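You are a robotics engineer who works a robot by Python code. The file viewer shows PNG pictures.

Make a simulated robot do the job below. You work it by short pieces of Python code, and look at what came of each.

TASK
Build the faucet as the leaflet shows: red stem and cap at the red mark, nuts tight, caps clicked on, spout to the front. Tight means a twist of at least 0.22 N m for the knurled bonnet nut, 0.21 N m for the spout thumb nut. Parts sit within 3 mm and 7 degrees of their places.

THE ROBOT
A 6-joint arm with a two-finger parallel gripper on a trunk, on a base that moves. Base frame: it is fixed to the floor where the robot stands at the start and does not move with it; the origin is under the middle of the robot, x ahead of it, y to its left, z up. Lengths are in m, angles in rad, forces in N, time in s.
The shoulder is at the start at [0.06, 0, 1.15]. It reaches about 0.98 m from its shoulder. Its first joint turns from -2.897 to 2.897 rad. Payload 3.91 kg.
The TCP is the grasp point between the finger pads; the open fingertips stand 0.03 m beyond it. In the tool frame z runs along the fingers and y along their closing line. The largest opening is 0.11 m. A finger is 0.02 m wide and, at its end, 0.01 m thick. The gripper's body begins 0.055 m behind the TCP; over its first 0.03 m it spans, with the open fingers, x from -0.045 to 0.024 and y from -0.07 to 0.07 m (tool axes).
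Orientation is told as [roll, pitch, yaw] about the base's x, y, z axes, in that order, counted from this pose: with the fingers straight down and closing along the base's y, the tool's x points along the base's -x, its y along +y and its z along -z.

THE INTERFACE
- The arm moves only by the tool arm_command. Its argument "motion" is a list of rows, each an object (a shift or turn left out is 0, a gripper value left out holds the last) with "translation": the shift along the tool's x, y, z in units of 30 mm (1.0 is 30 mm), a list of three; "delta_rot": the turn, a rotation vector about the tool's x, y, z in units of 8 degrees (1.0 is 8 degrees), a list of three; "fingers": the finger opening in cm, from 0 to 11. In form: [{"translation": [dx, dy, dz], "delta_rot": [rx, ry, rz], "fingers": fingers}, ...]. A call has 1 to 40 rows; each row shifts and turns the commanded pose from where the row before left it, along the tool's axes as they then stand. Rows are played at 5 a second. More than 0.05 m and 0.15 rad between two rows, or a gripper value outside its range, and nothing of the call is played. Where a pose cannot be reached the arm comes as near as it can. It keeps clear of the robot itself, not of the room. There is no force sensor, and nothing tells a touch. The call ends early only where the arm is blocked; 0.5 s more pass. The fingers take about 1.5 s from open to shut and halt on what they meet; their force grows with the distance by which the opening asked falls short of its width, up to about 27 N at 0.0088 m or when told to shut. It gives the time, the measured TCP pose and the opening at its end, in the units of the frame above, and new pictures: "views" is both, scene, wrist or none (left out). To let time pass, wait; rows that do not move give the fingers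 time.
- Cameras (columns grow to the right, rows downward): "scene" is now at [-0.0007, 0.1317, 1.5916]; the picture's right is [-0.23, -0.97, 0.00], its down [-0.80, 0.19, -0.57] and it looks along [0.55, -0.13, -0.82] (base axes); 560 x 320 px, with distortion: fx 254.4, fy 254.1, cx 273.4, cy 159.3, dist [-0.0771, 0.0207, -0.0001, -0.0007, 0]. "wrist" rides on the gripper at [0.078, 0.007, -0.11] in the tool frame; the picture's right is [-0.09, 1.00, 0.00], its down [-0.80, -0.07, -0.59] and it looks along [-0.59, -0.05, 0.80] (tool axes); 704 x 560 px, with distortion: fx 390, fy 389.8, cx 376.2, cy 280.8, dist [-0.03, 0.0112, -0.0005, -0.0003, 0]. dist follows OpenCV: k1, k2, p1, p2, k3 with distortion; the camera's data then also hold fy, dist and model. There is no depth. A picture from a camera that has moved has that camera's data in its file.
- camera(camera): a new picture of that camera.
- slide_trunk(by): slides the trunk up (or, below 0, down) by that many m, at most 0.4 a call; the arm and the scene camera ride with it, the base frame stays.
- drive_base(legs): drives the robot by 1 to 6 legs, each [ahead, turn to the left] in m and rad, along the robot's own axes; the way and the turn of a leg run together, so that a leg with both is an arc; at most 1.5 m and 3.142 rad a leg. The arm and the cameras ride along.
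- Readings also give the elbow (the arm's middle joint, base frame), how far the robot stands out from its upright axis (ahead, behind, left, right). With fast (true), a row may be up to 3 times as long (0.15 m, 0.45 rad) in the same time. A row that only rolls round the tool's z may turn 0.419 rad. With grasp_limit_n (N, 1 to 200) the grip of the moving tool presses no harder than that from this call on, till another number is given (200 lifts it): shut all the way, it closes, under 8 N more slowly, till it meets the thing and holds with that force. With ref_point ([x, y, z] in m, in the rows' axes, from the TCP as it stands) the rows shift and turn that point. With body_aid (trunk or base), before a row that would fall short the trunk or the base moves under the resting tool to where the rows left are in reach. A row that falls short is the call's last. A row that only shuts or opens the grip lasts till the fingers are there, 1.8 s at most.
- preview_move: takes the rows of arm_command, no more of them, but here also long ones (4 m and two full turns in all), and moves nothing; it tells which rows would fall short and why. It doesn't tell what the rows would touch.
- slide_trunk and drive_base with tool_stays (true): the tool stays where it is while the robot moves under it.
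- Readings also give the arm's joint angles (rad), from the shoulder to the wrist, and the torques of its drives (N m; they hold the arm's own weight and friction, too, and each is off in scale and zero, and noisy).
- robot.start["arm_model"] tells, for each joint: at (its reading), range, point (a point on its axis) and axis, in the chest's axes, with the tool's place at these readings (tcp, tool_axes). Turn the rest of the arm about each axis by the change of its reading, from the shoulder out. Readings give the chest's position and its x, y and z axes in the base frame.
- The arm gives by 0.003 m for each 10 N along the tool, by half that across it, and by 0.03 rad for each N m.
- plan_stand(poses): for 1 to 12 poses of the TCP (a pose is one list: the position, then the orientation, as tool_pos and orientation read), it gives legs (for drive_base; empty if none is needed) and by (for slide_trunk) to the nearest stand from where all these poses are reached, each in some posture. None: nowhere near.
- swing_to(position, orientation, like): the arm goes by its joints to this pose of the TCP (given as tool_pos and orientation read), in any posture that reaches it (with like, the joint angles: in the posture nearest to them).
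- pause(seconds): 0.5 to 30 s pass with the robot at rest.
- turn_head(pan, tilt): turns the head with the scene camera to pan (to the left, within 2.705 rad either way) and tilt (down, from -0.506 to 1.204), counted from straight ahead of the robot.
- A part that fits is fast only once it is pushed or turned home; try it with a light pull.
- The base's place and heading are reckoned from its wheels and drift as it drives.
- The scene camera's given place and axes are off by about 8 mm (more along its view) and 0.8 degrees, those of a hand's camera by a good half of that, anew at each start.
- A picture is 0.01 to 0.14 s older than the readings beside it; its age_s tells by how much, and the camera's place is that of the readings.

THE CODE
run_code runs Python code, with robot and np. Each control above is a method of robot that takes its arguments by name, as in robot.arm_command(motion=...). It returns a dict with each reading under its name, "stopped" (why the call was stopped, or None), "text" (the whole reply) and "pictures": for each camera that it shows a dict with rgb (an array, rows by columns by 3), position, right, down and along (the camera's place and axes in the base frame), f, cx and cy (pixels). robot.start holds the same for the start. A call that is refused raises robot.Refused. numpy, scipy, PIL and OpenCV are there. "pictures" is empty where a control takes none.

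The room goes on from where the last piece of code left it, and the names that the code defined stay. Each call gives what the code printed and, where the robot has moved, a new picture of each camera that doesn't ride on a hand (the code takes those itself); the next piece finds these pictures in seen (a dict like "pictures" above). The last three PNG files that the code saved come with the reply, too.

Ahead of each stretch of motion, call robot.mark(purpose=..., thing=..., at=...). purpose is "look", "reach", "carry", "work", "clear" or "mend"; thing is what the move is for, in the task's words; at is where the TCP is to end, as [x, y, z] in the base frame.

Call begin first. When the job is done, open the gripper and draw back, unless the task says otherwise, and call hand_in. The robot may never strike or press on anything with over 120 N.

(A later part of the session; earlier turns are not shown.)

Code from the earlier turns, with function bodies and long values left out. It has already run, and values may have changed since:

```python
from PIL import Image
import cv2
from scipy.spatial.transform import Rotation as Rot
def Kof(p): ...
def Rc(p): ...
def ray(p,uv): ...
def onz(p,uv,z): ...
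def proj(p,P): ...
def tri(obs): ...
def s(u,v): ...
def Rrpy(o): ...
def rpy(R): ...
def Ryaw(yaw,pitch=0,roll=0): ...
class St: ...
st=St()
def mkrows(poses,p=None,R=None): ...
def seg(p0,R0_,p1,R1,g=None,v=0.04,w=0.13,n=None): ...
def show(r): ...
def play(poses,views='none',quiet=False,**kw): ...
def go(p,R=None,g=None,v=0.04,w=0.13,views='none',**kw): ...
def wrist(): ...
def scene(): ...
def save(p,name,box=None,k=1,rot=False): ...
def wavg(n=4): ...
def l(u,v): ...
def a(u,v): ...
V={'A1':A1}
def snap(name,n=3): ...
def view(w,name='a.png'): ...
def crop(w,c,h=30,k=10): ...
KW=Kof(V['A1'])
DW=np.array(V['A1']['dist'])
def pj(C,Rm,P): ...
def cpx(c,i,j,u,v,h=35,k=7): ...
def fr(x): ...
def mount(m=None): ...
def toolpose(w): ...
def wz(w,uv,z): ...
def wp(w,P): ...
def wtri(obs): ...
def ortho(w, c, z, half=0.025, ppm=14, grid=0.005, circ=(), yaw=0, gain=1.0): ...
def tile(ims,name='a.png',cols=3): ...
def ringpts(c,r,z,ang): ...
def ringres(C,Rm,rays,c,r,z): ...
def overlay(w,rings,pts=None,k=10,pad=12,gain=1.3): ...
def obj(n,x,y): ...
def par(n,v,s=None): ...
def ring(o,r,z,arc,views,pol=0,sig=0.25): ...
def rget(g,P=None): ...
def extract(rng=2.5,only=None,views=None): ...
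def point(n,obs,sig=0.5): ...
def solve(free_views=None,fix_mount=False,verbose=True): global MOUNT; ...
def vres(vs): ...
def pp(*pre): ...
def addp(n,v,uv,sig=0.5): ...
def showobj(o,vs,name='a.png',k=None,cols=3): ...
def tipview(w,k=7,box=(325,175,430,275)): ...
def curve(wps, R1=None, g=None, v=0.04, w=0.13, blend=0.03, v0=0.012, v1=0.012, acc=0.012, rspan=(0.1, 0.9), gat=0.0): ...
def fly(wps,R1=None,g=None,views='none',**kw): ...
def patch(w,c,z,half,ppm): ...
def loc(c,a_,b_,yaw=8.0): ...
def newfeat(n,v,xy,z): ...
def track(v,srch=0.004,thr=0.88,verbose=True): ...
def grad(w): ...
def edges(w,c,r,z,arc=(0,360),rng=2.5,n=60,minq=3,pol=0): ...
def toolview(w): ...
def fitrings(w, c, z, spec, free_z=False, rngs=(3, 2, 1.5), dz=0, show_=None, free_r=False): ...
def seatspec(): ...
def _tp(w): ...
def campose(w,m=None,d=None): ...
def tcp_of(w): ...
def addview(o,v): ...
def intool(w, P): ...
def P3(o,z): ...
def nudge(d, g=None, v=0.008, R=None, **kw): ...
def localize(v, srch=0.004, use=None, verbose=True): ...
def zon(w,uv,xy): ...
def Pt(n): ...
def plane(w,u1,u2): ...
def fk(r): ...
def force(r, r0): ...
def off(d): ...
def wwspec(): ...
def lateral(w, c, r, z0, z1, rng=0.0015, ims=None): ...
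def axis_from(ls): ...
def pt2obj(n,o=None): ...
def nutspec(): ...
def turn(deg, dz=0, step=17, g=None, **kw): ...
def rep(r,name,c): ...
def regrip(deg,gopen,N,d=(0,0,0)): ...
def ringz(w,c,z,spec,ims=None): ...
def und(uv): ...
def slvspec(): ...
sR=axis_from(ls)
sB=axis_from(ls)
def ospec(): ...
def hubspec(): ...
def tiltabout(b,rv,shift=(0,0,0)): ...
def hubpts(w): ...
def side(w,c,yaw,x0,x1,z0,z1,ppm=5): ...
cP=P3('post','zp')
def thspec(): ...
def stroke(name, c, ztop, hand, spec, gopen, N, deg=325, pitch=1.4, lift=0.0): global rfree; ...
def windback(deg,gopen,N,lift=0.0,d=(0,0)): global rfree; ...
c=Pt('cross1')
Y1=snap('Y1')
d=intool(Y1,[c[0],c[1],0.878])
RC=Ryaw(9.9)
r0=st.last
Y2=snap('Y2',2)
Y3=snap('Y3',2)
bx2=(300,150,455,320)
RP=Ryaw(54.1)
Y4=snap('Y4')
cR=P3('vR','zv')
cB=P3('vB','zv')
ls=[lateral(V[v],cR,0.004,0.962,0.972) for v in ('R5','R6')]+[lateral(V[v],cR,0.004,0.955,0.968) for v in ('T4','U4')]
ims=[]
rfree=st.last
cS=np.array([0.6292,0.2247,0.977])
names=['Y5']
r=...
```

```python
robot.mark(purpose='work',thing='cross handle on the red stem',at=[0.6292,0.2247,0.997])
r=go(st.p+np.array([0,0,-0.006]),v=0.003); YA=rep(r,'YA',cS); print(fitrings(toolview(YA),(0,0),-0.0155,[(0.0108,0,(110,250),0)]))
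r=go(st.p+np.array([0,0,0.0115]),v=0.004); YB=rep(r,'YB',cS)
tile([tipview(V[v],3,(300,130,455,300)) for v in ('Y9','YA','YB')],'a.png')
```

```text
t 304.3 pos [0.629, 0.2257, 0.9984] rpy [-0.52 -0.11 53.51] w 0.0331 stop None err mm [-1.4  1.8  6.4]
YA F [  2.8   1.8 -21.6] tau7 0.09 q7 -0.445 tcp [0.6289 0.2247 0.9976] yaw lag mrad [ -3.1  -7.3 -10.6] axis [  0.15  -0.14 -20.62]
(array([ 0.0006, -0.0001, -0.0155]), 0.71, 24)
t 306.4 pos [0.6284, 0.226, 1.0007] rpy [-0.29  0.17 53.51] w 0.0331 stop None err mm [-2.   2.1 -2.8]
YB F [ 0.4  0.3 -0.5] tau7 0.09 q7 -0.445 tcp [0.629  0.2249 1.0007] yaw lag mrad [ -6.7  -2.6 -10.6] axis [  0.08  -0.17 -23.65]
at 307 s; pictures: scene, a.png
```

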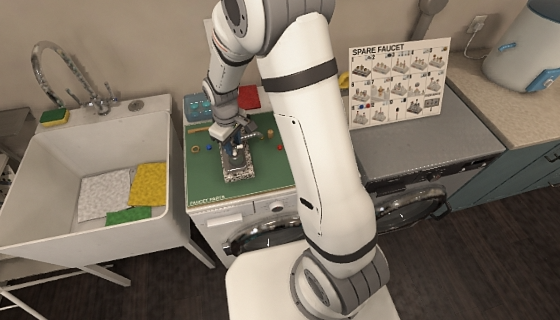

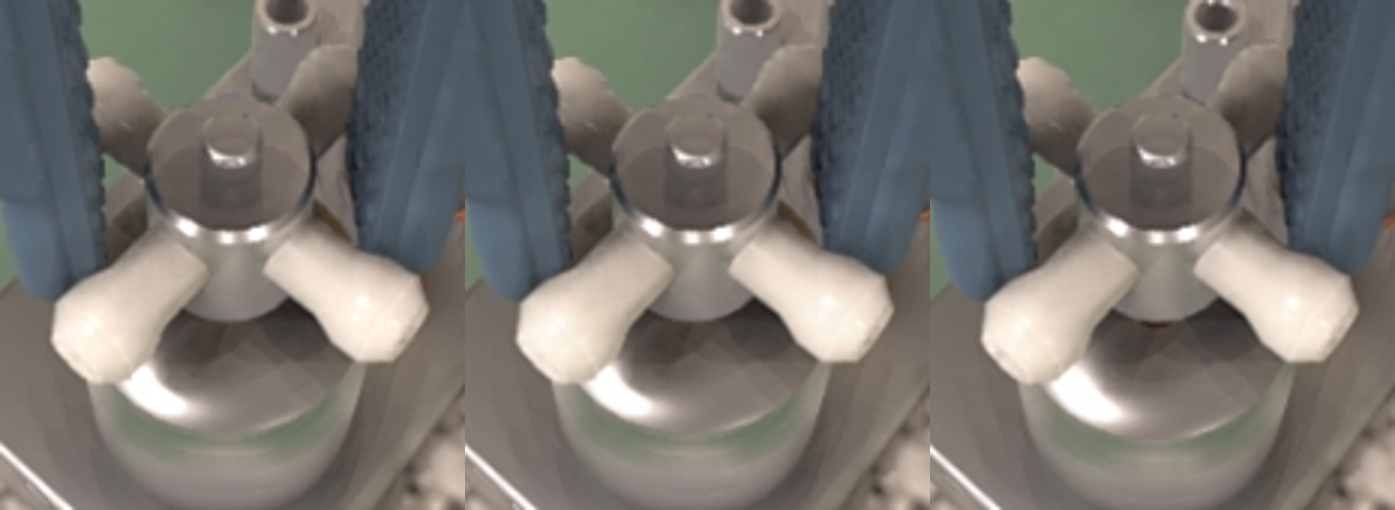

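```python
w=V['E1']; u=cv2.undistort(w['rgb'],KW,DW)
def up(uv): n=und([uv])[0]; return (n[0]*KW[0,0]+KW[0,2],n[1]*KW[1,1]+KW[1,2])
src=np.float32([up(a(1076,122)),up(a(1394,102)),up(a(1294,387)),up(a(1018,417))]); dst=np.float32([[0,0],[1100,0],[1100,1200],[0,1200]])
Image.fromarray(cv2.warpPerspective(u,cv2.getPerspectiveTransform(src,dst),(1100,1200),flags=cv2.INTER_LANCZOS4)).save('a.png')
```

```text
at 307 s; pictures: a.png
```

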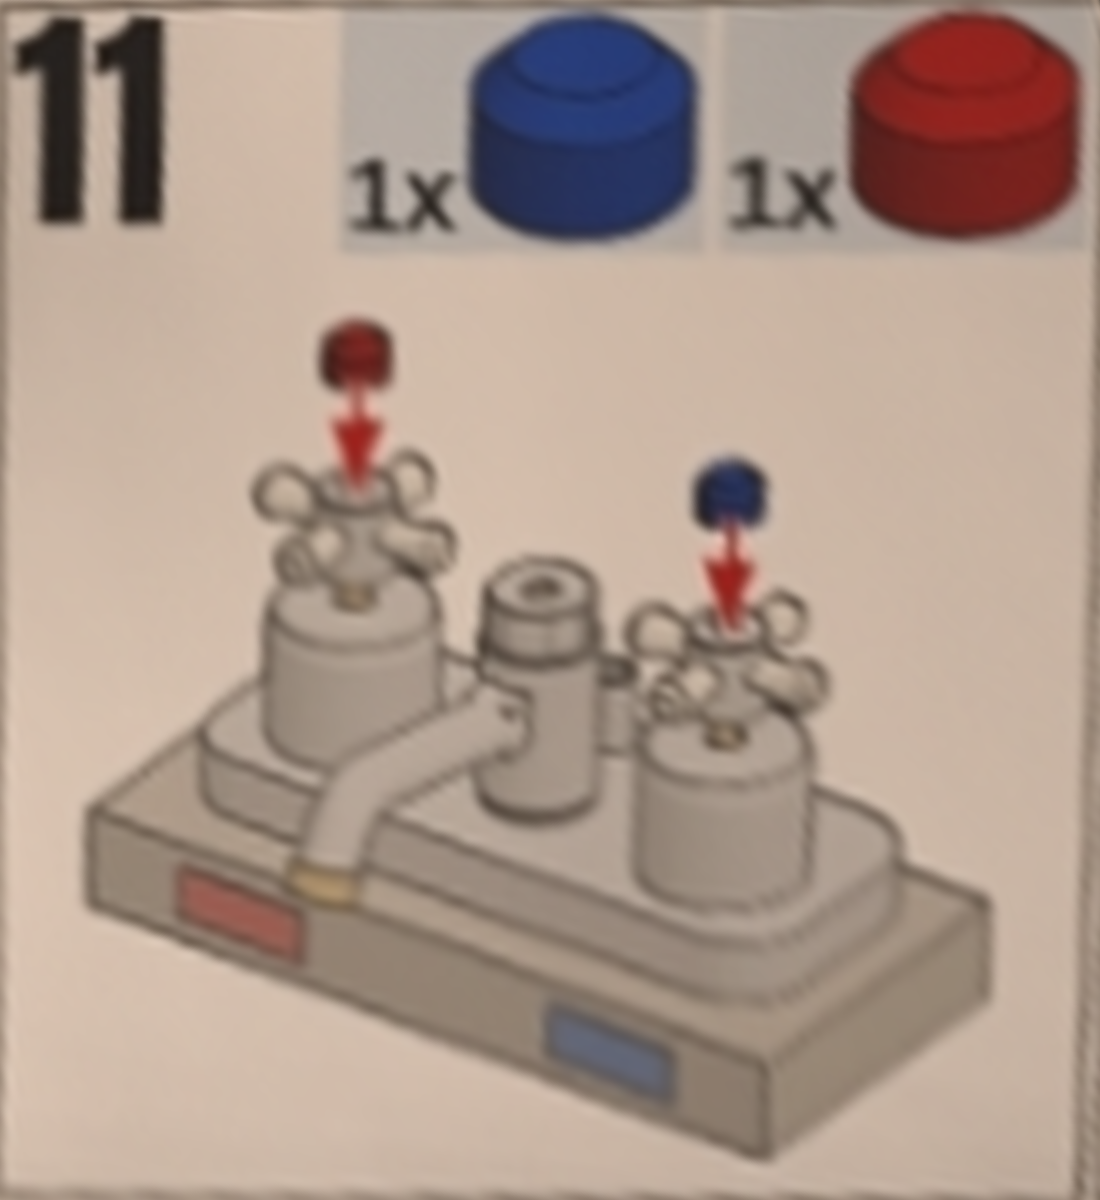

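```python
r=go(st.p+np.array([0,0,-0.0065]),v=0.004); YC=rep(r,'YC',cS)
robot.mark(purpose='clear',thing='cross handle on the red stem',at=[0.629,0.225,1.05])
r=play([(st.p+np.array([0,0,0.003]),st.R,None),(st.p+np.array([0,0,0.003]),st.R,4.8)])
YD=snap('YD',2); localize('YD')
c=Pt('cross2'); RC=Ryaw(-0.3)
robot.mark(purpose='reach',thing='second cross handle',at=[c[0],c[1],0.900])
r=fly([[st.p[0],st.p[1],1.06],[c[0]+0.0025,c[1]-0.001,1.04],[c[0]+0.0025,c[1]-0.001,0.935]],RC,blend=0.028,v1=0.008,rspan=(0.2,0.7))
Z1=snap('Z1'); view(Z1,'a.png'); localize('Z1')
tile([tipview(YD,3,(300,130,455,300)),overlay(Z1,[(c,0.0036,0.890),(c,0.0107,0.884),(c,0.0107,0.862)],k=6,pad=10),ortho(Z1,c,0.878,0.04,6.5,grid=0.005,yaw=44)],'b.png')
```

```text
t 309.8 pos [0.6296, 0.2247, 0.9982] rpy [-0.4   0.   53.51] w 0.0331 stop None err mm [-0.8  0.8  1.2]
YC F [ 1.7  1.  -9.3] tau7 0.11 q7 -0.445 tcp [0.6289 0.2247 0.9977] yaw lag mrad [ -3.4  -5.2 -10.5] axis [  0.2   -0.08 -20.69]
t 311.5 pos [0.6299, 0.2248, 0.9981] rpy [-0.4   0.   53.51] w 0.0479 stop None err mm [-0.5  0.9 -1.9]
YD patches 20 rms 0.72 | YD fit-cam [ 0.6 -0.7  0.6] [-1.3 -0.1  0.3] fit-read [-0.8 -0.  -0.6] fit-cmd [-1.3  0.9 -2.5] [ -3.3  -5.4 -10.6]
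t 315.1 pos [0.8638, -0.0351, 0.9336] rpy [-0.46 -0.29 -0.92] w 0.0479 stop None err mm [-3.3  0.4 -1.4]
Z1 patches 0 rms None | Z1 fit-cam [0.2 0.1 0.9] [-1.2  0.3 -0. ] fit-read [-0.2 -0.1 -0.9] fit-cmd [-3.5  0.3 -2.3] [ -6.9  -5.2 -10.7]
at 315 s; pictures: scene, a.png, b.png
```

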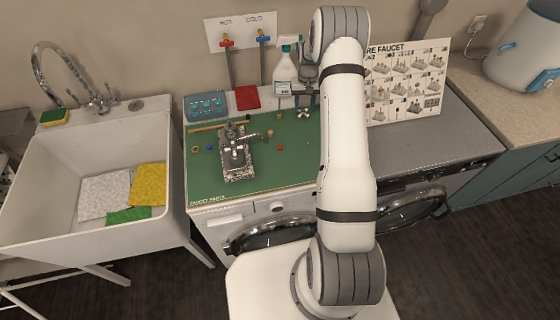

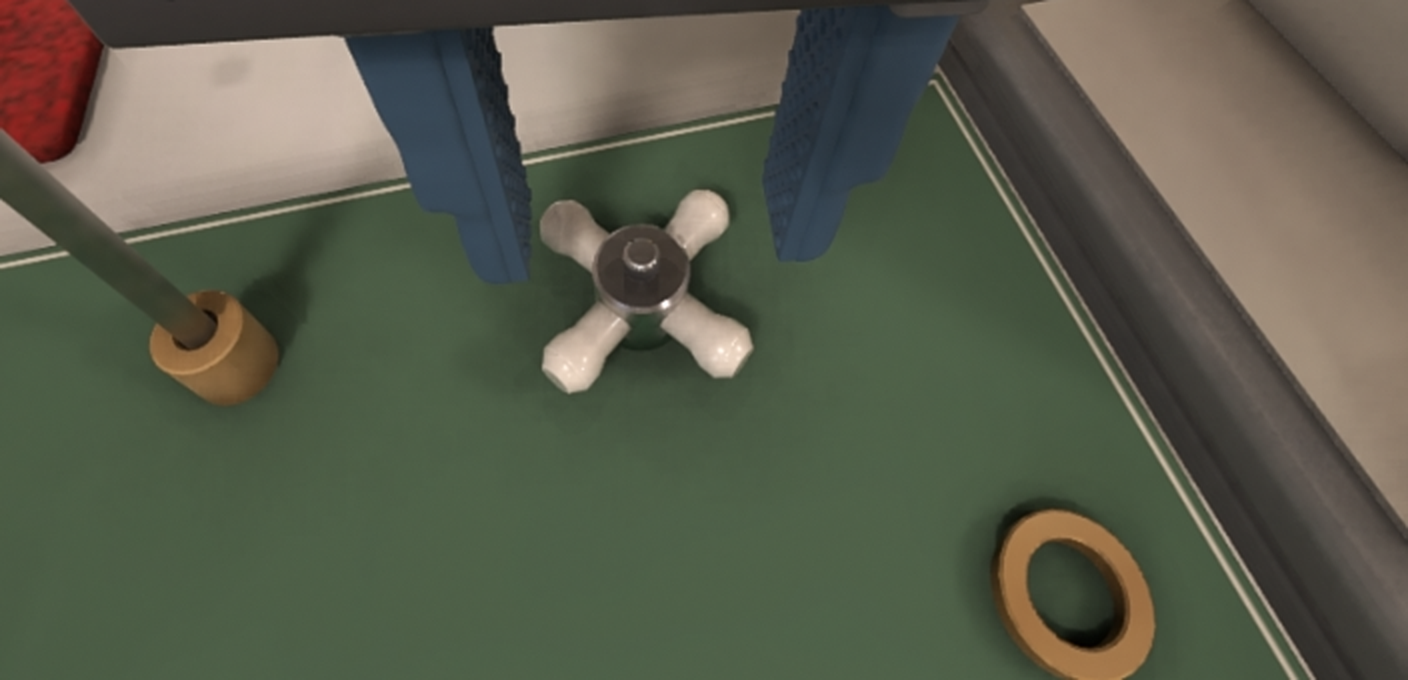

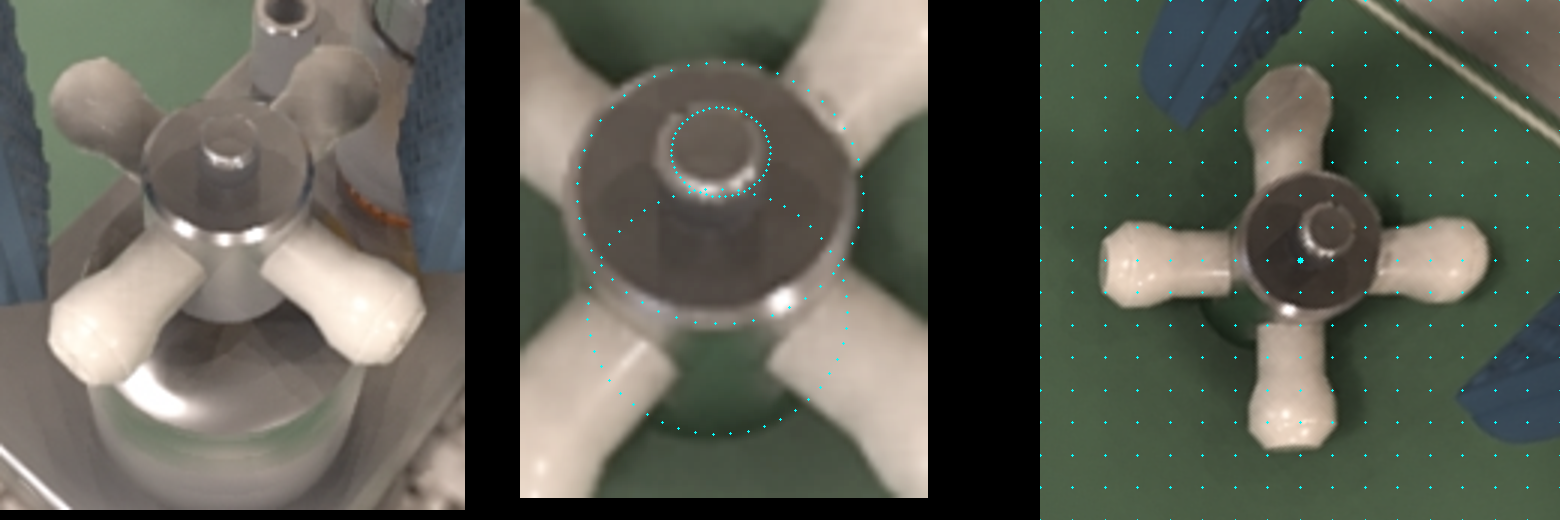

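```python
st.R=Rot.from_rotvec([-0.0045,-0.0035,-0.007]).as_matrix()@st.R; st.p=st.p+np.array([-0.0025,0.0006,-0.0023])
p,Rt=tcp_of(Z1); tgt=np.array([c[0]+0.0001,c[1]+0.0006,0.900]); dw=tgt-p; print(dw*1e3); RC=Ryaw(-0.1); r0=st.last
r=fly([st.p+np.array([dw[0],dw[1],-0.008]),st.p+dw],RC,v=0.012,v0=0.01,v1=0.006,blend=0.004,rspan=(0,0.3)); print(force(r,r0))
Z2=snap('Z2',1)
r=play([(st.p,st.R,0)],grasp_limit_n=22)
Z3=snap('Z3',1); assert 0.031<r['gripper_width']<0.035
RP=Ryaw(53.9)
robot.mark(purpose='carry',thing='cross handle onto the blue stem',at=[0.7478,0.2433,0.998])
r=fly([[st.p[0],st.p[1],1.05],[0.7475,0.2428,1.052],[0.7475,0.2428,1.024]],RP,blend=0.04,v0=0.008,v1=0.006,rspan=(0.3,0.85))
Z4=snap('Z4',2); view(Z4,'a.png'); localize('Z4')
ls=[lateral(V[v],cB,0.004,0.962,0.972) for v in ('Q6','Q7')]+[lateral(V[v],cB,0.004,0.955,0.968) for v in ('T4','T8')]; print([np.round(l_[2:],5) for l_ in ls]); print(axis_from(ls),sB)
print('stem',intool(Z4,[*sB,0.977]))
ims=[]; print(fitrings(toolview(Z4),(0,0),-0.0155,[(0.0108,0,(110,250),0)],show_=ims),fitrings(toolview(Z4),(0,0),-0.038,[(0.0108,0,(-35,35),0)],show_=ims))
tile([ortho(toolview(Z2),(0,0),-0.022,0.035,7),ortho(toolview(Z4),(0,0),-0.022,0.035,7)]+ims,'b.png',cols=2)
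```

```text
[  1.1227   1.2875 -32.7482]
t 316.1 pos [0.8657, -0.0346, 0.901] rpy [ 0.17  0.06 -0.4 ] w 0.0479 stop None err mm [-0.1 -1.   1. ]
(array([-0.3, -0.2,  0.2]), array([ 0.26, -0.14, -0.07,  0.37,  0.03,  0.02, -0.02]))
t 321.2 pos [0.8655, -0.0346, 0.9007] rpy [ 0.17  0.06 -0.4 ] w 0.0331 stop None err mm [-0.3 -1.   0.7]
t 325.3 pos [0.748, 0.2411, 1.0242] rpy [-0.29 -0.06 53.69] w 0.0329 stop None err mm [ 0.5 -1.7  0.2]
Z4 patches 7 rms 0.39 | Z4 fit-cam [ 0.6 -0.1 -1.4] [-1.  -0.6  0.8] fit-read [-1.  -0.4  0.6] fit-cmd [-0.5 -2.1  0.8] [-1.4 -3.3 -6.1]
[array([0.004 , 0.0004]), array([0.004 , 0.0003]), array([ 0.0037, -0.0004]), array([ 0.0037, -0.0005])]
[0.7479 0.243 ] [0.7478 0.2434]
stem [  2.55   1.16 -47.8 ]
(array([ 0.    ,  0.    , -0.0155]), 0.31, 26) (array([-0.0001, -0.0001, -0.038 ]), 0.45, 11)
at 326 s; pictures: scene, a.png, b.png
```

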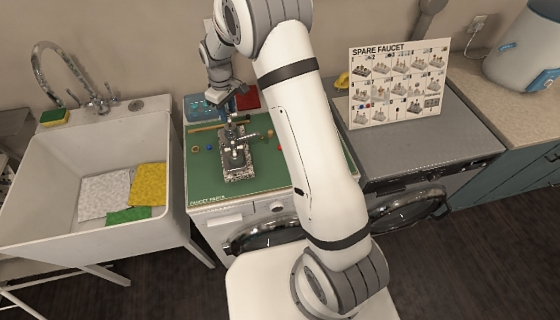

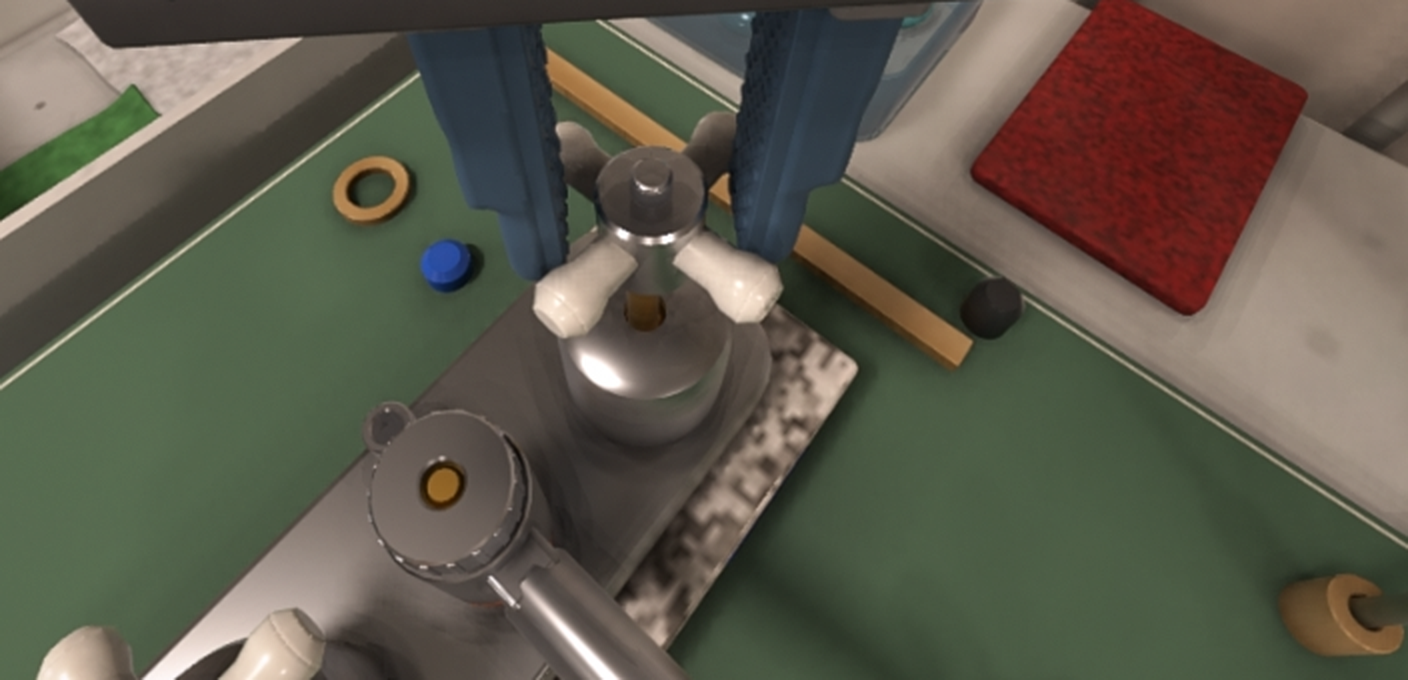

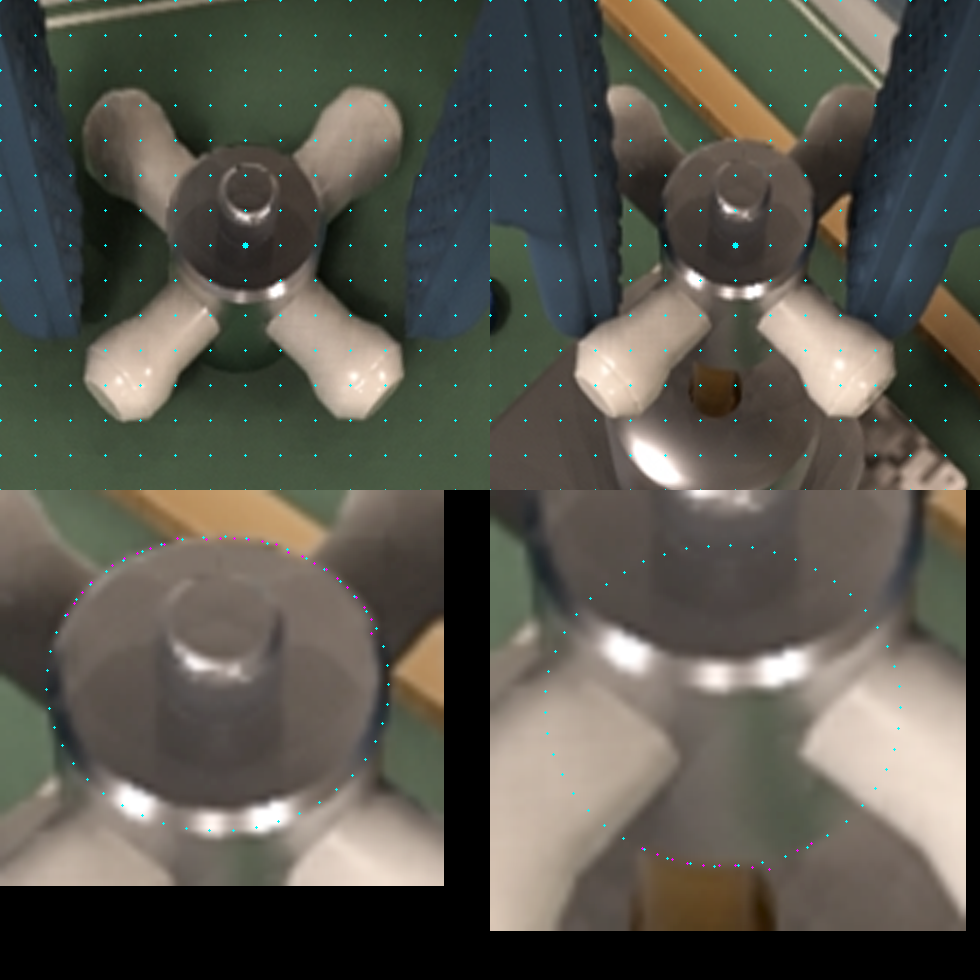

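```python
cS2=np.array([0.7478,0.2432,0.977]); rfree=st.last
r=go(st.p+off([2.3,1.0,0])+np.array([0,0,-0.007]),v=0.005); Z5=rep(r,'Z5',cS2); d=intool(Z5,cS2); rfree=st.last
p1=st.p+off([np.clip(d[0]-0.1,-1.5,1.5),np.clip(d[1],-1.5,1.5),0])+np.array([0,0,-0.001]); p2=p1+np.array([0,0,-0.008])
r=play(seg(st.p,st.R,p1,st.R,n=1)+seg(p1,st.R,p2,st.R,n=3)); Z6=rep(r,'Z6',cS2)
if force(r,rfree)[0][2]>-5:
    robot.mark(purpose='work',thing='cross handle on the blue stem',at=[0.7478,0.2432,0.998])
    d=intool(Z6,cS2); r=go(st.p+np.array([0,0,(d[2]+21.2-5.0)/1e3]),v=0.004); Z7=rep(r,'Z7',cS2)
    tile([tipview(V[v],3,(300,130,455,300)) for v in ('Z5','Z6','Z7')],'a.png')
```

```text
t 328.9 pos [0.7477, 0.2437, 1.0174] rpy [-0.17 -0.06 53.69] w 0.0329 stop None err mm [-0.3 -1.5  0.4]
Z5 F [ 0.1  0.5 -0.1] tau7 0.05 q7 -0.522 tcp [0.7478 0.2437 1.0178] yaw lag mrad [-0.7 -2.7 -5. ] axis [ -0.42  -0.17 -40.77]
t 331.2 pos [0.7472, 0.2437, 1.0086] rpy [-0.17 -0.06 53.69] w 0.0329 stop None err mm [-0.7 -1.   0.6]
Z6 F [ 0.7 -0.1 -0.6] tau7 0.09 q7 -0.524 tcp [0.7474 0.243  1.0082] yaw lag mrad [-0.5 -3.3 -5.5] axis [  0.37  -0.08 -31.19]
t 333.0 pos [0.7487, 0.2437, 0.999] rpy [-0.29 -0.17 53.69] w 0.0328 stop None err mm [ 0.8 -1.   6. ]
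Z7 F [  1.4   0.5 -10.9] tau7 0.07 q7 -0.524 tcp [0.7474 0.243  0.9988] yaw lag mrad [-0.1 -4.1 -5.4] axis [  0.34  -0.13 -21.79]
at 334 s; pictures: scene, a.png
```

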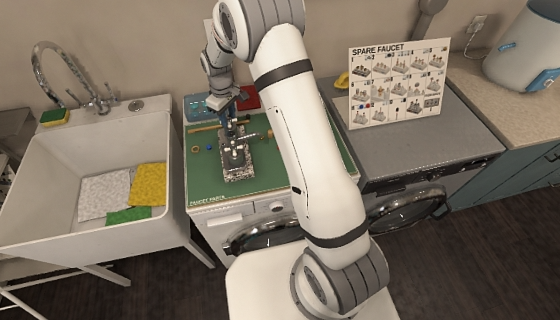

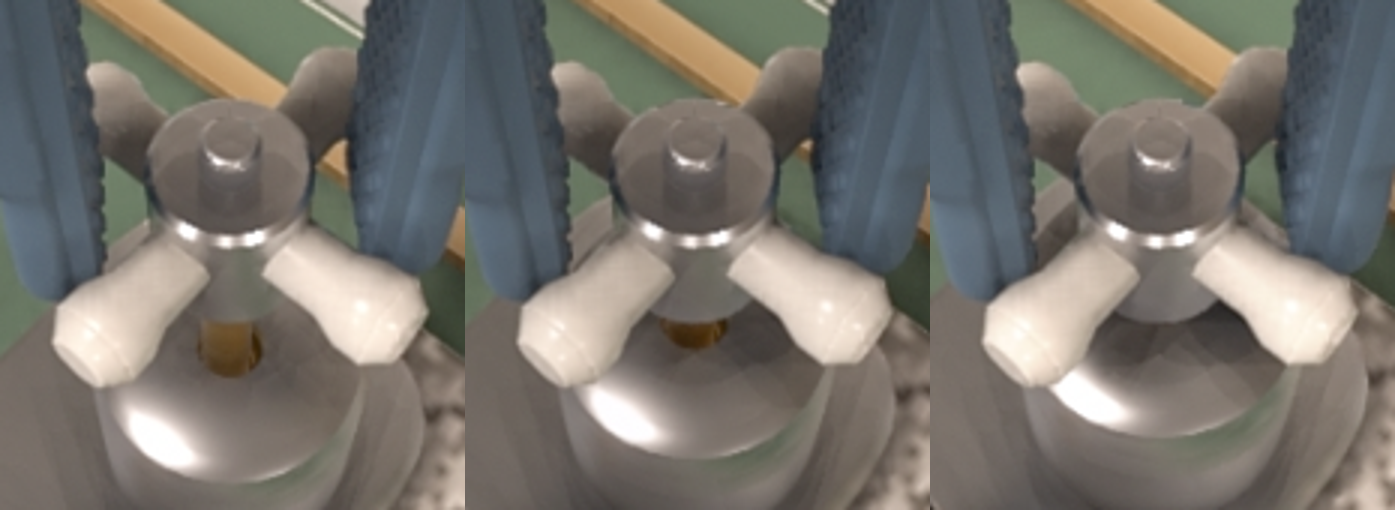

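```python
import inspect
print(st.p, st.g, st.last['tool_pos'], np.degrees(st.last['orientation']), st.last['gripper_width'], st.last['joint angles'])
print(list(V.keys()))
sc=robot.camera(camera='scene')['pictures']['scene']
Image.fromarray(sc['rgb']).resize((1680,960),Image.BICUBIC).save('s.png')
w=snap('tmp',1); save(w,'a.png',k=2,rot=True,box=(0,0,704,560))
```

```text
[0.7479 0.2447 0.993 ] 0 [0.7487, 0.2437, 0.999] [-0.2865 -0.1719 53.6861] 0.0328 [-0.271, 0.686, 0.0, 1.662, -0.003, 0.791, -0.524]
['A1', 'B1', 'B2', 'B3', 'B4', 'B5', 'C1', 'C2', 'C3', 'C4', 'C5', 'C6', 'D1', 'D2', 'D3', 'D4', 'D6', 'E1', 'E2', 'E3', 'E4', 'E5', 'E6', 'E7', 'E8', 'E9', 'F1', 'F2', 'F4', 'F5', 'F6', 'G1', 'G2', 'G4', 'G5', 'G6', 'G7', 'H1', 'H2', 'H4', 'H5', 'H6', 'H7', 'I1', 'I2', 'I3', 'I4', 'I5', 'I6', 'I7', 'I8', 'I9', 'J0', 'J1', 'J2', 'J3', 'J4', 'K0', 'K1', 'K2', 'K3', 'K4', 'K5', 'K6', 'L0', 'L1', 'L2', 'L3', 'M0', 'M1', 'M2', 'N1', 'N2', 'N3', 'N4', 'N5', 'N6', 'O1', 'O2a', 'O2', 'O3a', 'O3', 'P0', 'P1', 'P2', 'P3', 'P4', 'P5', 'P6', 'P7', 'P8', 'Q1', 'Q3', 'Q4', 'Q5', 'Q6', 'Q7', 'R1', 'R2', 'R4', 'R5', 'R6', 'S1', 'S2', 'S4', 'S5', 'S6', 'S7', 'T1', 'T2', 'T3', 'T4', 'T5', 'T6', 'T7', 'T8', 'T9', 'TA', 'TB', 'TC', 'U1', 'U2', 'U4', 'U5', 'U6', 'V1', 'V2a', 'V2', 'V3a', 'V3', 'W0', 'W1', 'W2', 'W3', 'W4', 'X0', 'X1', 'X2', 'X3', 'X4', 'Y1', 'Y2', 'Y3', 'Y4', 'Y5', 'Y6', 'Y7', 'Y8', 'Y9', 'YA', 'YB', 'YC', 'YD', 'Z1', 'Z2', 'Z3', 'Z4', 'Z5', 'Z6', 'Z7']
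at 337 s; pictures: s.png, a.png
```

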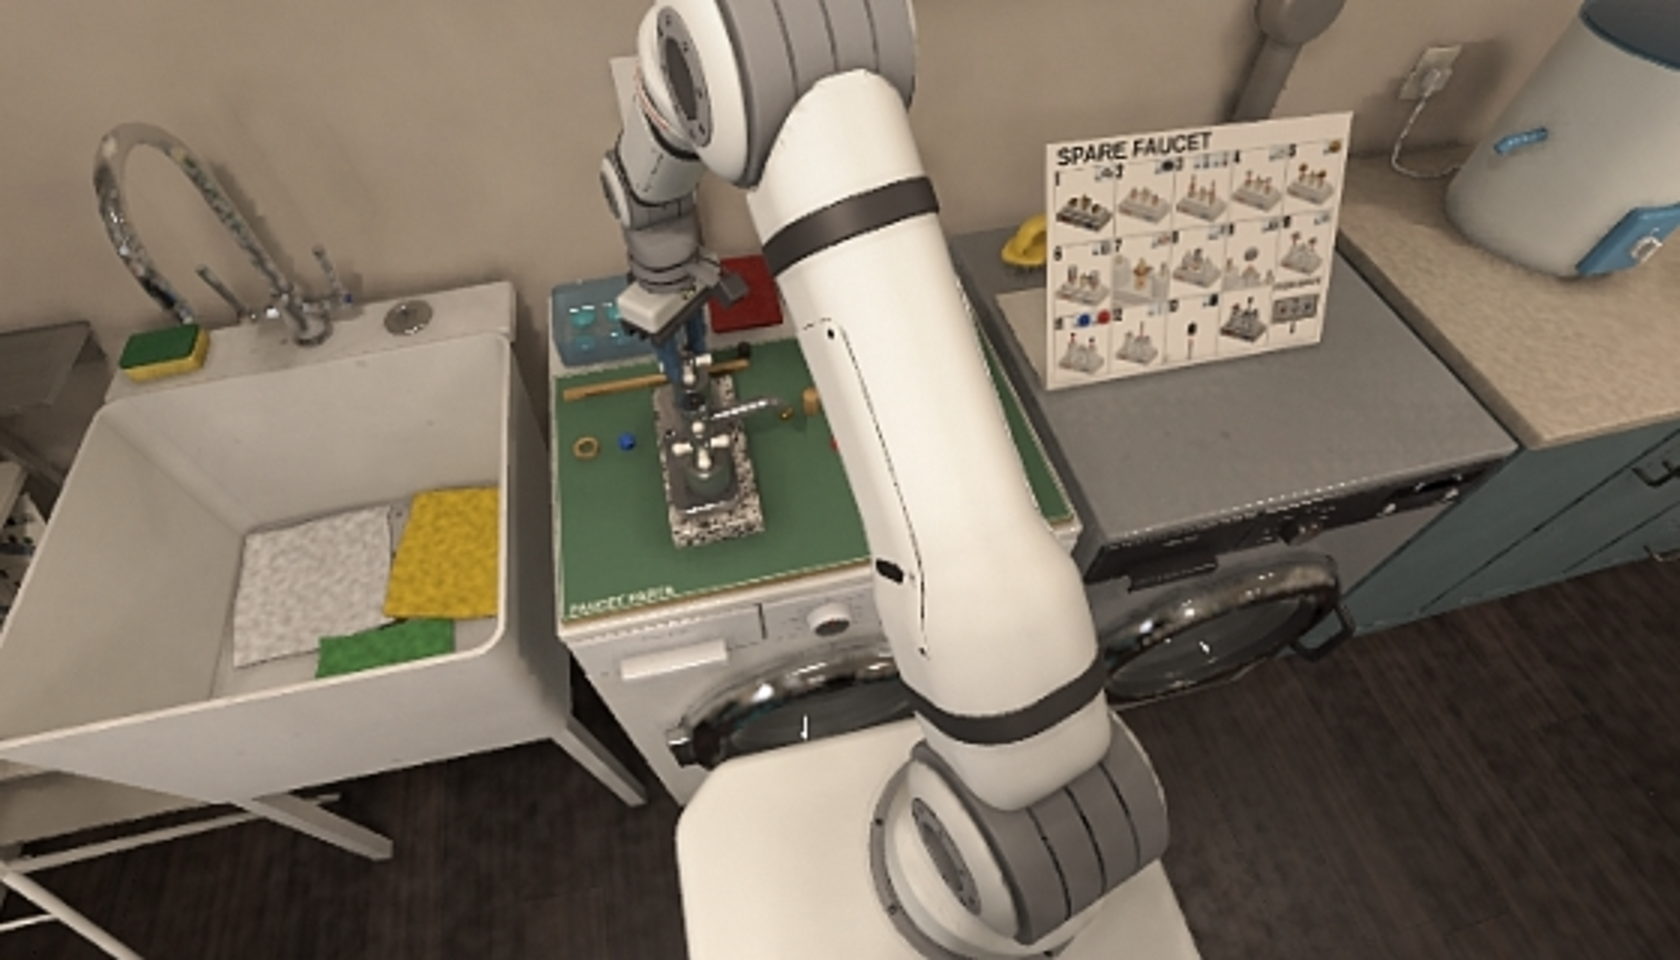

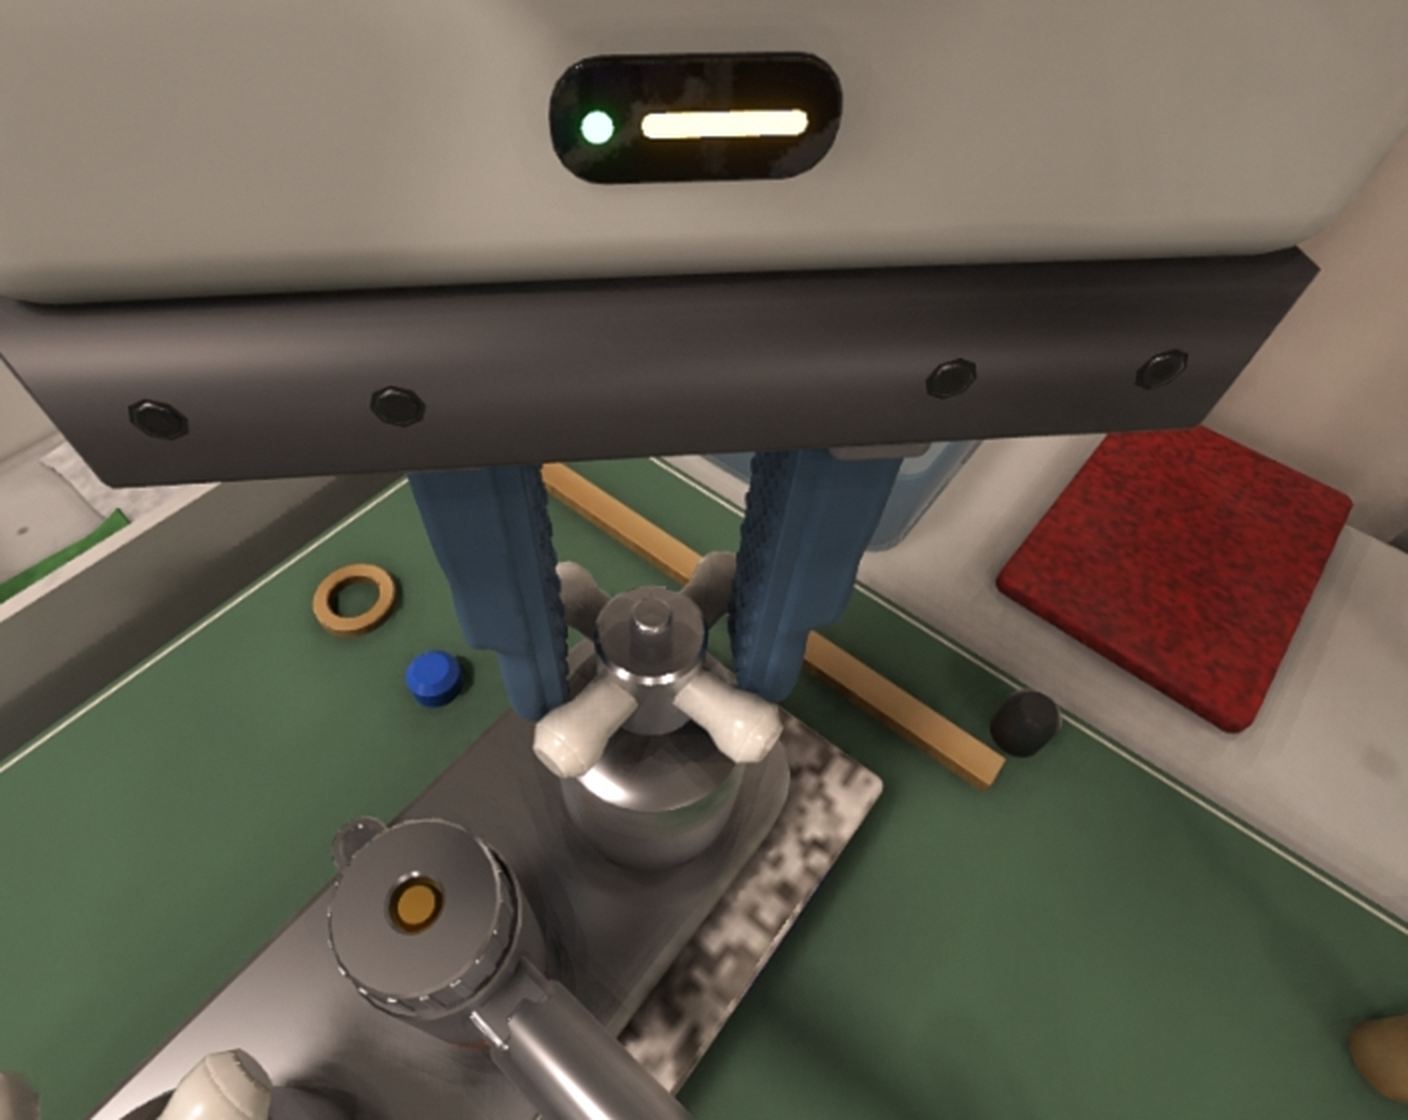

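```python
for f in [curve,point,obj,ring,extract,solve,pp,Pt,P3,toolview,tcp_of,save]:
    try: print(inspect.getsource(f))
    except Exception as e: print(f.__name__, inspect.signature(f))
print(cS,cS2,cP,Pt('capB'),Pt('capR'),Pt('sock'),Pt('rodtop'),Pt('rodh'),Pt('knob'))
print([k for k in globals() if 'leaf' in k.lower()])
import os; print(sorted(os.listdir('.'))[:80])
```

```text
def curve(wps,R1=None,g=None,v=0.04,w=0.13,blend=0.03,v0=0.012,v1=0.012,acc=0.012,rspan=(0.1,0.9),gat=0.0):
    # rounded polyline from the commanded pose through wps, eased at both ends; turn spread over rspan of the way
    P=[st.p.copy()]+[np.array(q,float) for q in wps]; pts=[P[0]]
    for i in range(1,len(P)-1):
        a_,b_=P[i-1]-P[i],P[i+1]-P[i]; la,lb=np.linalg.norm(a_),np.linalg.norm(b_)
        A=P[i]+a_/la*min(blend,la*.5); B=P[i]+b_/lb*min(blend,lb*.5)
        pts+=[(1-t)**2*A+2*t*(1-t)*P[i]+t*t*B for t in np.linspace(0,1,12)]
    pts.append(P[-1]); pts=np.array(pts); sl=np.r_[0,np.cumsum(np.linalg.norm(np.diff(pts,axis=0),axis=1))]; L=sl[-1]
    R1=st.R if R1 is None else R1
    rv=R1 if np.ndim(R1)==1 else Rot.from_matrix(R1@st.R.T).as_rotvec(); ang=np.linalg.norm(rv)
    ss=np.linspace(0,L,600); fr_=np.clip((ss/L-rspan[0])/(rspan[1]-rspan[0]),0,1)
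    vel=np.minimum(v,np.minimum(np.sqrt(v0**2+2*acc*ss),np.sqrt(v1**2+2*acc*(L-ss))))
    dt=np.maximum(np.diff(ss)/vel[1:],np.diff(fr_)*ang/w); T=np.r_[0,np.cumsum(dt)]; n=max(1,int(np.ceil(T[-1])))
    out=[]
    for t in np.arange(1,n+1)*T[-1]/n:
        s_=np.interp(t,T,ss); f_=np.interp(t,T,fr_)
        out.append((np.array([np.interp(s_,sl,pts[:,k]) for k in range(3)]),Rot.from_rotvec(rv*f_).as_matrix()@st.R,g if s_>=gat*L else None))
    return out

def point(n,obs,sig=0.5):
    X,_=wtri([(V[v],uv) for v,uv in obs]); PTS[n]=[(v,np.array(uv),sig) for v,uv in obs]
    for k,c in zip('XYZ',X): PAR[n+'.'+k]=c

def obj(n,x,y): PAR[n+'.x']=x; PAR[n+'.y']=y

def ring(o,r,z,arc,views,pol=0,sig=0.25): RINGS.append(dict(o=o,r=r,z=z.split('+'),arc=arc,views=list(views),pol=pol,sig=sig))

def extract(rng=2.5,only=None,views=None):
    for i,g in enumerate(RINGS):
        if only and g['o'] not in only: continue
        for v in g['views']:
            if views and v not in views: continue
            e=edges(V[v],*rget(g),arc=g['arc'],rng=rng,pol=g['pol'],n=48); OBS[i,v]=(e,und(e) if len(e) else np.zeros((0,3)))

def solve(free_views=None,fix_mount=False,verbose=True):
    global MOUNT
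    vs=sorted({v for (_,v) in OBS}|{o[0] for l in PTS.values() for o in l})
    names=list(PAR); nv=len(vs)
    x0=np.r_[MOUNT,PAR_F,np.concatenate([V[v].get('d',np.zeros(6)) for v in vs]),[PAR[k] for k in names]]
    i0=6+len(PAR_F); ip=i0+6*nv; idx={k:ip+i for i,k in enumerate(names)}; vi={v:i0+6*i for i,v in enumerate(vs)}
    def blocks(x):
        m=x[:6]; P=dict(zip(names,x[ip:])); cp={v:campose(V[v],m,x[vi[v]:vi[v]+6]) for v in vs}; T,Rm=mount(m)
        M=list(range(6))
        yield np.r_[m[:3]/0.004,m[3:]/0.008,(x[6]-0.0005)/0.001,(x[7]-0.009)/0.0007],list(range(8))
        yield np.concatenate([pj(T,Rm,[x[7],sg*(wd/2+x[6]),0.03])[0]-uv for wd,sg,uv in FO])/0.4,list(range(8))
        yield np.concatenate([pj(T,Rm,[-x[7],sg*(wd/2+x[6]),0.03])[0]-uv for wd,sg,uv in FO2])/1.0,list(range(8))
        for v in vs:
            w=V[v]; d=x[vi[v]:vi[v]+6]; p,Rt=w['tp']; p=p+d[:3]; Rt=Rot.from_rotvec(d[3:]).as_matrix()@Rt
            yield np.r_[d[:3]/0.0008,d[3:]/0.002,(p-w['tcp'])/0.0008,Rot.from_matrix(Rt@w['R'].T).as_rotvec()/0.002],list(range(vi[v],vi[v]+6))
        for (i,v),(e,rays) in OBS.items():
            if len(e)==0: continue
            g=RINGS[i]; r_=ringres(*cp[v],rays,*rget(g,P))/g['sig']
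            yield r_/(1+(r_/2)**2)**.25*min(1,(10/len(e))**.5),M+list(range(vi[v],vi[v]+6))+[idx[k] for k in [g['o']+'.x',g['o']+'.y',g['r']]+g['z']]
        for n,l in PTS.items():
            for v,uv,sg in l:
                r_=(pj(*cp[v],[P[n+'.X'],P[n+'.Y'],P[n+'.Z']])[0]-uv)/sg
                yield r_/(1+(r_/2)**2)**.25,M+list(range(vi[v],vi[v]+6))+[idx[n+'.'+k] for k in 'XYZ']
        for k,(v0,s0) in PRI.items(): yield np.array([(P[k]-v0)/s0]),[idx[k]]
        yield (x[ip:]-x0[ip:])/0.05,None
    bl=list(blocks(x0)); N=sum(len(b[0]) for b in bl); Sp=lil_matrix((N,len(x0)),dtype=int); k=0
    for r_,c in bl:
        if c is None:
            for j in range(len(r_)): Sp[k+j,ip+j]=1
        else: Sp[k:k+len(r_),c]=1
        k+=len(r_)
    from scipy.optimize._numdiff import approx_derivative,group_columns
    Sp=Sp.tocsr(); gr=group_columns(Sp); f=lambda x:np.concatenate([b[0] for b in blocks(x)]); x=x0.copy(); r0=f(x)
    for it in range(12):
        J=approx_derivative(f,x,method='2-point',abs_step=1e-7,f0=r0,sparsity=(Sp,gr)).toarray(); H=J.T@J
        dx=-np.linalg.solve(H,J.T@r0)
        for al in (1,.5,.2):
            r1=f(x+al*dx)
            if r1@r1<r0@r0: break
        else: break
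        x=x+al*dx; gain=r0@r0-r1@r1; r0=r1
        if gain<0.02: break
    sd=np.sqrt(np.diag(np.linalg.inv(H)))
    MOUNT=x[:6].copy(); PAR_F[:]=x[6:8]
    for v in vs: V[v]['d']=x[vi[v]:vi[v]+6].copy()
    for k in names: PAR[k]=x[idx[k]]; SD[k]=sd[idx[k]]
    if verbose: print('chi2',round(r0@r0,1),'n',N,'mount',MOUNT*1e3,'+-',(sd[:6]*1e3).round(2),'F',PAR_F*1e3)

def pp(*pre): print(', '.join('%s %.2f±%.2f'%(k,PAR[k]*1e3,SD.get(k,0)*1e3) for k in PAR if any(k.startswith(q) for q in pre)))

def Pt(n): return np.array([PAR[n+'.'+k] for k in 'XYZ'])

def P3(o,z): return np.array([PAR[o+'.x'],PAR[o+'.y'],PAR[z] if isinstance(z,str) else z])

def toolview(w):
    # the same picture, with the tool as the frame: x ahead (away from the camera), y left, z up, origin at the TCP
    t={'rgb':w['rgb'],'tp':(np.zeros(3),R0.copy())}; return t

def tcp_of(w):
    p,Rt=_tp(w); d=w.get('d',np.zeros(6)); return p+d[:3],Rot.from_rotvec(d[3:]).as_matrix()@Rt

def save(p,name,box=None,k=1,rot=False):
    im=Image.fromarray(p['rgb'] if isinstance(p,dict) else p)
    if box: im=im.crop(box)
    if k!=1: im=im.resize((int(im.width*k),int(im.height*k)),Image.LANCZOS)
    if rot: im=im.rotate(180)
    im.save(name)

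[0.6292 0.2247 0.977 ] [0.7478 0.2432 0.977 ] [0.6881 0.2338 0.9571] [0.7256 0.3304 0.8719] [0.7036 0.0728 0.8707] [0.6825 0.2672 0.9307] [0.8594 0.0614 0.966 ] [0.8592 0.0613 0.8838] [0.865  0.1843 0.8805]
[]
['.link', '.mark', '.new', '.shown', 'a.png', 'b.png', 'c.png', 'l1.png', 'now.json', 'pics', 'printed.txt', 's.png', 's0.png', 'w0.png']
at 337 s; pictures: none, as the robot has not moved
```

View l1.png

```text
The path l1.png is not an absolute path, it should start with `/`. Maybe you meant /l1.png?
```

```python
print(os.getcwd())
robot.mark(purpose='clear',thing='handle',at=[0.748,0.244,1.04])
play([(st.p+[0,0,0.004],st.R,None)],quiet=True)
play([(st.p,st.R,4.8)],grasp_limit_n=12)
cb=Pt('capB')
robot.mark(purpose='reach',thing='blue cap',at=[cb[0],cb[1],0.925])
tgt=np.array([cb[0]+0.0005,cb[1]+0.0015,0.928])
ps=curve([[st.p[0],st.p[1],1.05],[tgt[0],tgt[1]+0.004,1.05],tgt],Ryaw(-81.2),3.2,v=0.03,w=0.14,blend=0.03,rspan=(0.15,0.72),gat=0.25)
for p_,R_,g_ in ps: print(p_.round(4),round(np.degrees(Rot.from_matrix(R_@Ryaw(0).T).as_rotvec()[2]),1),g_)
```

```text
/workdir/runs/start0
t 338.4 pos [0.749, 0.2438, 0.9988] rpy [-0.17 -0.06 53.69] w 0.0478 stop None err mm [ 1.1 -0.9  1.8]
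[0.7479 0.2447 1.0144] 53.9 None
[0.7474 0.2469 1.0359] 51.8 None
[0.7463 0.2512 1.0426] 44.0 None
[0.7448 0.2577 1.047 ] 36.3 None
[0.743  0.2652 1.0493] 28.5 3.2
[0.7411 0.273  1.05  ] 20.8 3.2
[0.7393 0.2808 1.05  ] 13.0 3.2
[0.7374 0.2887 1.05  ] 5.3 3.2
[0.7355 0.2965 1.05  ] -2.5 3.2
[0.7336 0.3044 1.05  ] -10.2 3.2
[0.7318 0.3122 1.0497] -18.0 3.2
[0.7299 0.3198 1.048 ] -25.7 3.2
[0.7283 0.3267 1.0441] -33.5 3.2
[0.727  0.3316 1.0379] -41.3 3.2
[0.7264 0.3342 1.0304] -49.0 3.2
[0.7261 0.3349 1.0224] -56.8 3.2
[0.7261 0.3348 1.0143] -64.5 3.2
[0.7261 0.3345 1.0063] -72.3 3.2
[0.7261 0.3343 0.9982] -80.0 3.2
[0.7261 0.3334 0.9721] -81.2 3.2
[0.7261 0.3325 0.945 ] -81.2 3.2
[0.7261 0.3319 0.928 ] -81.2 3.2
at 338 s; pictures: scene
```

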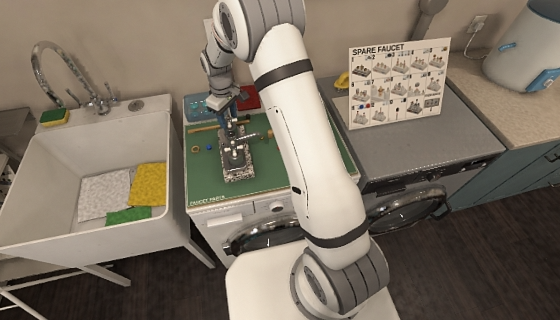

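View /workdir/runs/start0/l1.png

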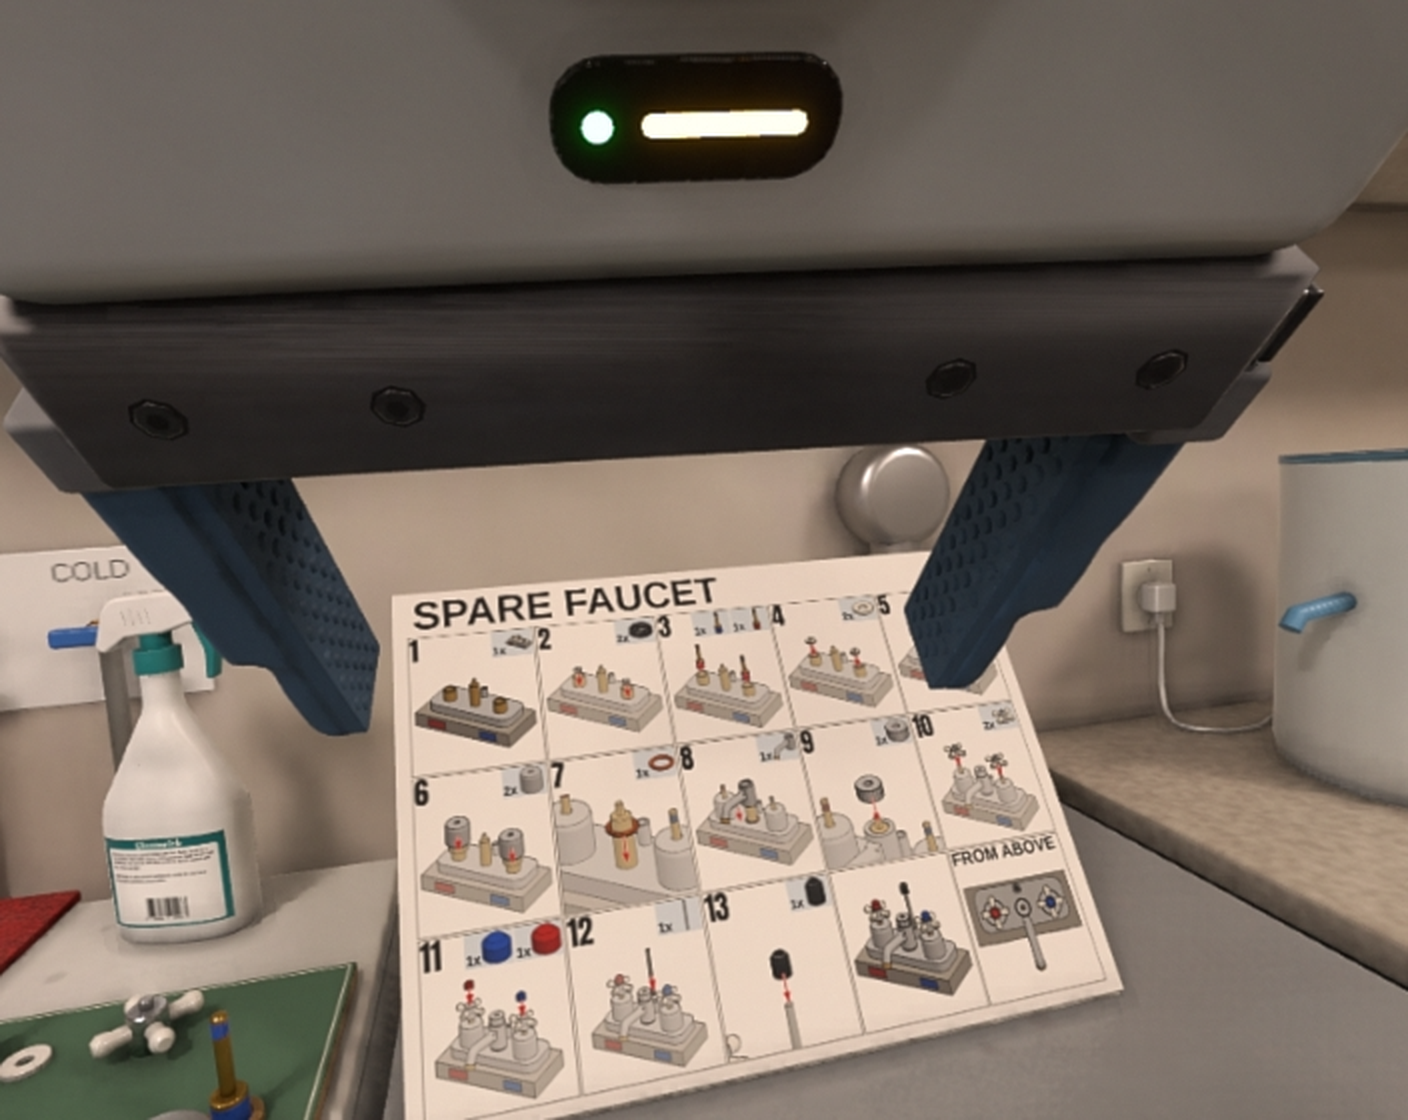

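```python
r=play(ps); rfree=r
w=snap('c1',3); localize('c1'); print(intool(w,cb))
view(w,'a.png')
sc=robot.camera(camera='scene')['pictures']['scene']
Image.fromarray(sc['rgb']).crop((160,60,300,200)).resize((980,980),Image.BICUBIC).save('s.png')
```

```text
t 343.2 pos [0.7255, 0.3302, 0.928] rpy [  0.    -0.17 -81.47] w 0.0317 stop None err mm [-0.6 -1.7  0. ]
c1 patches 1 rms 0.21 | c1 fit-cam [-0.5  0.1 -0.3] [0.7 0.2 0.2] fit-read [ 0.6  1.1 -0.6] fit-cmd [-0.  -0.7 -0.6] [-3.2 -0.3 -4.5]
[  0.58  -0.57 -55.45]
at 343 s; pictures: scene, a.png, s.png
```

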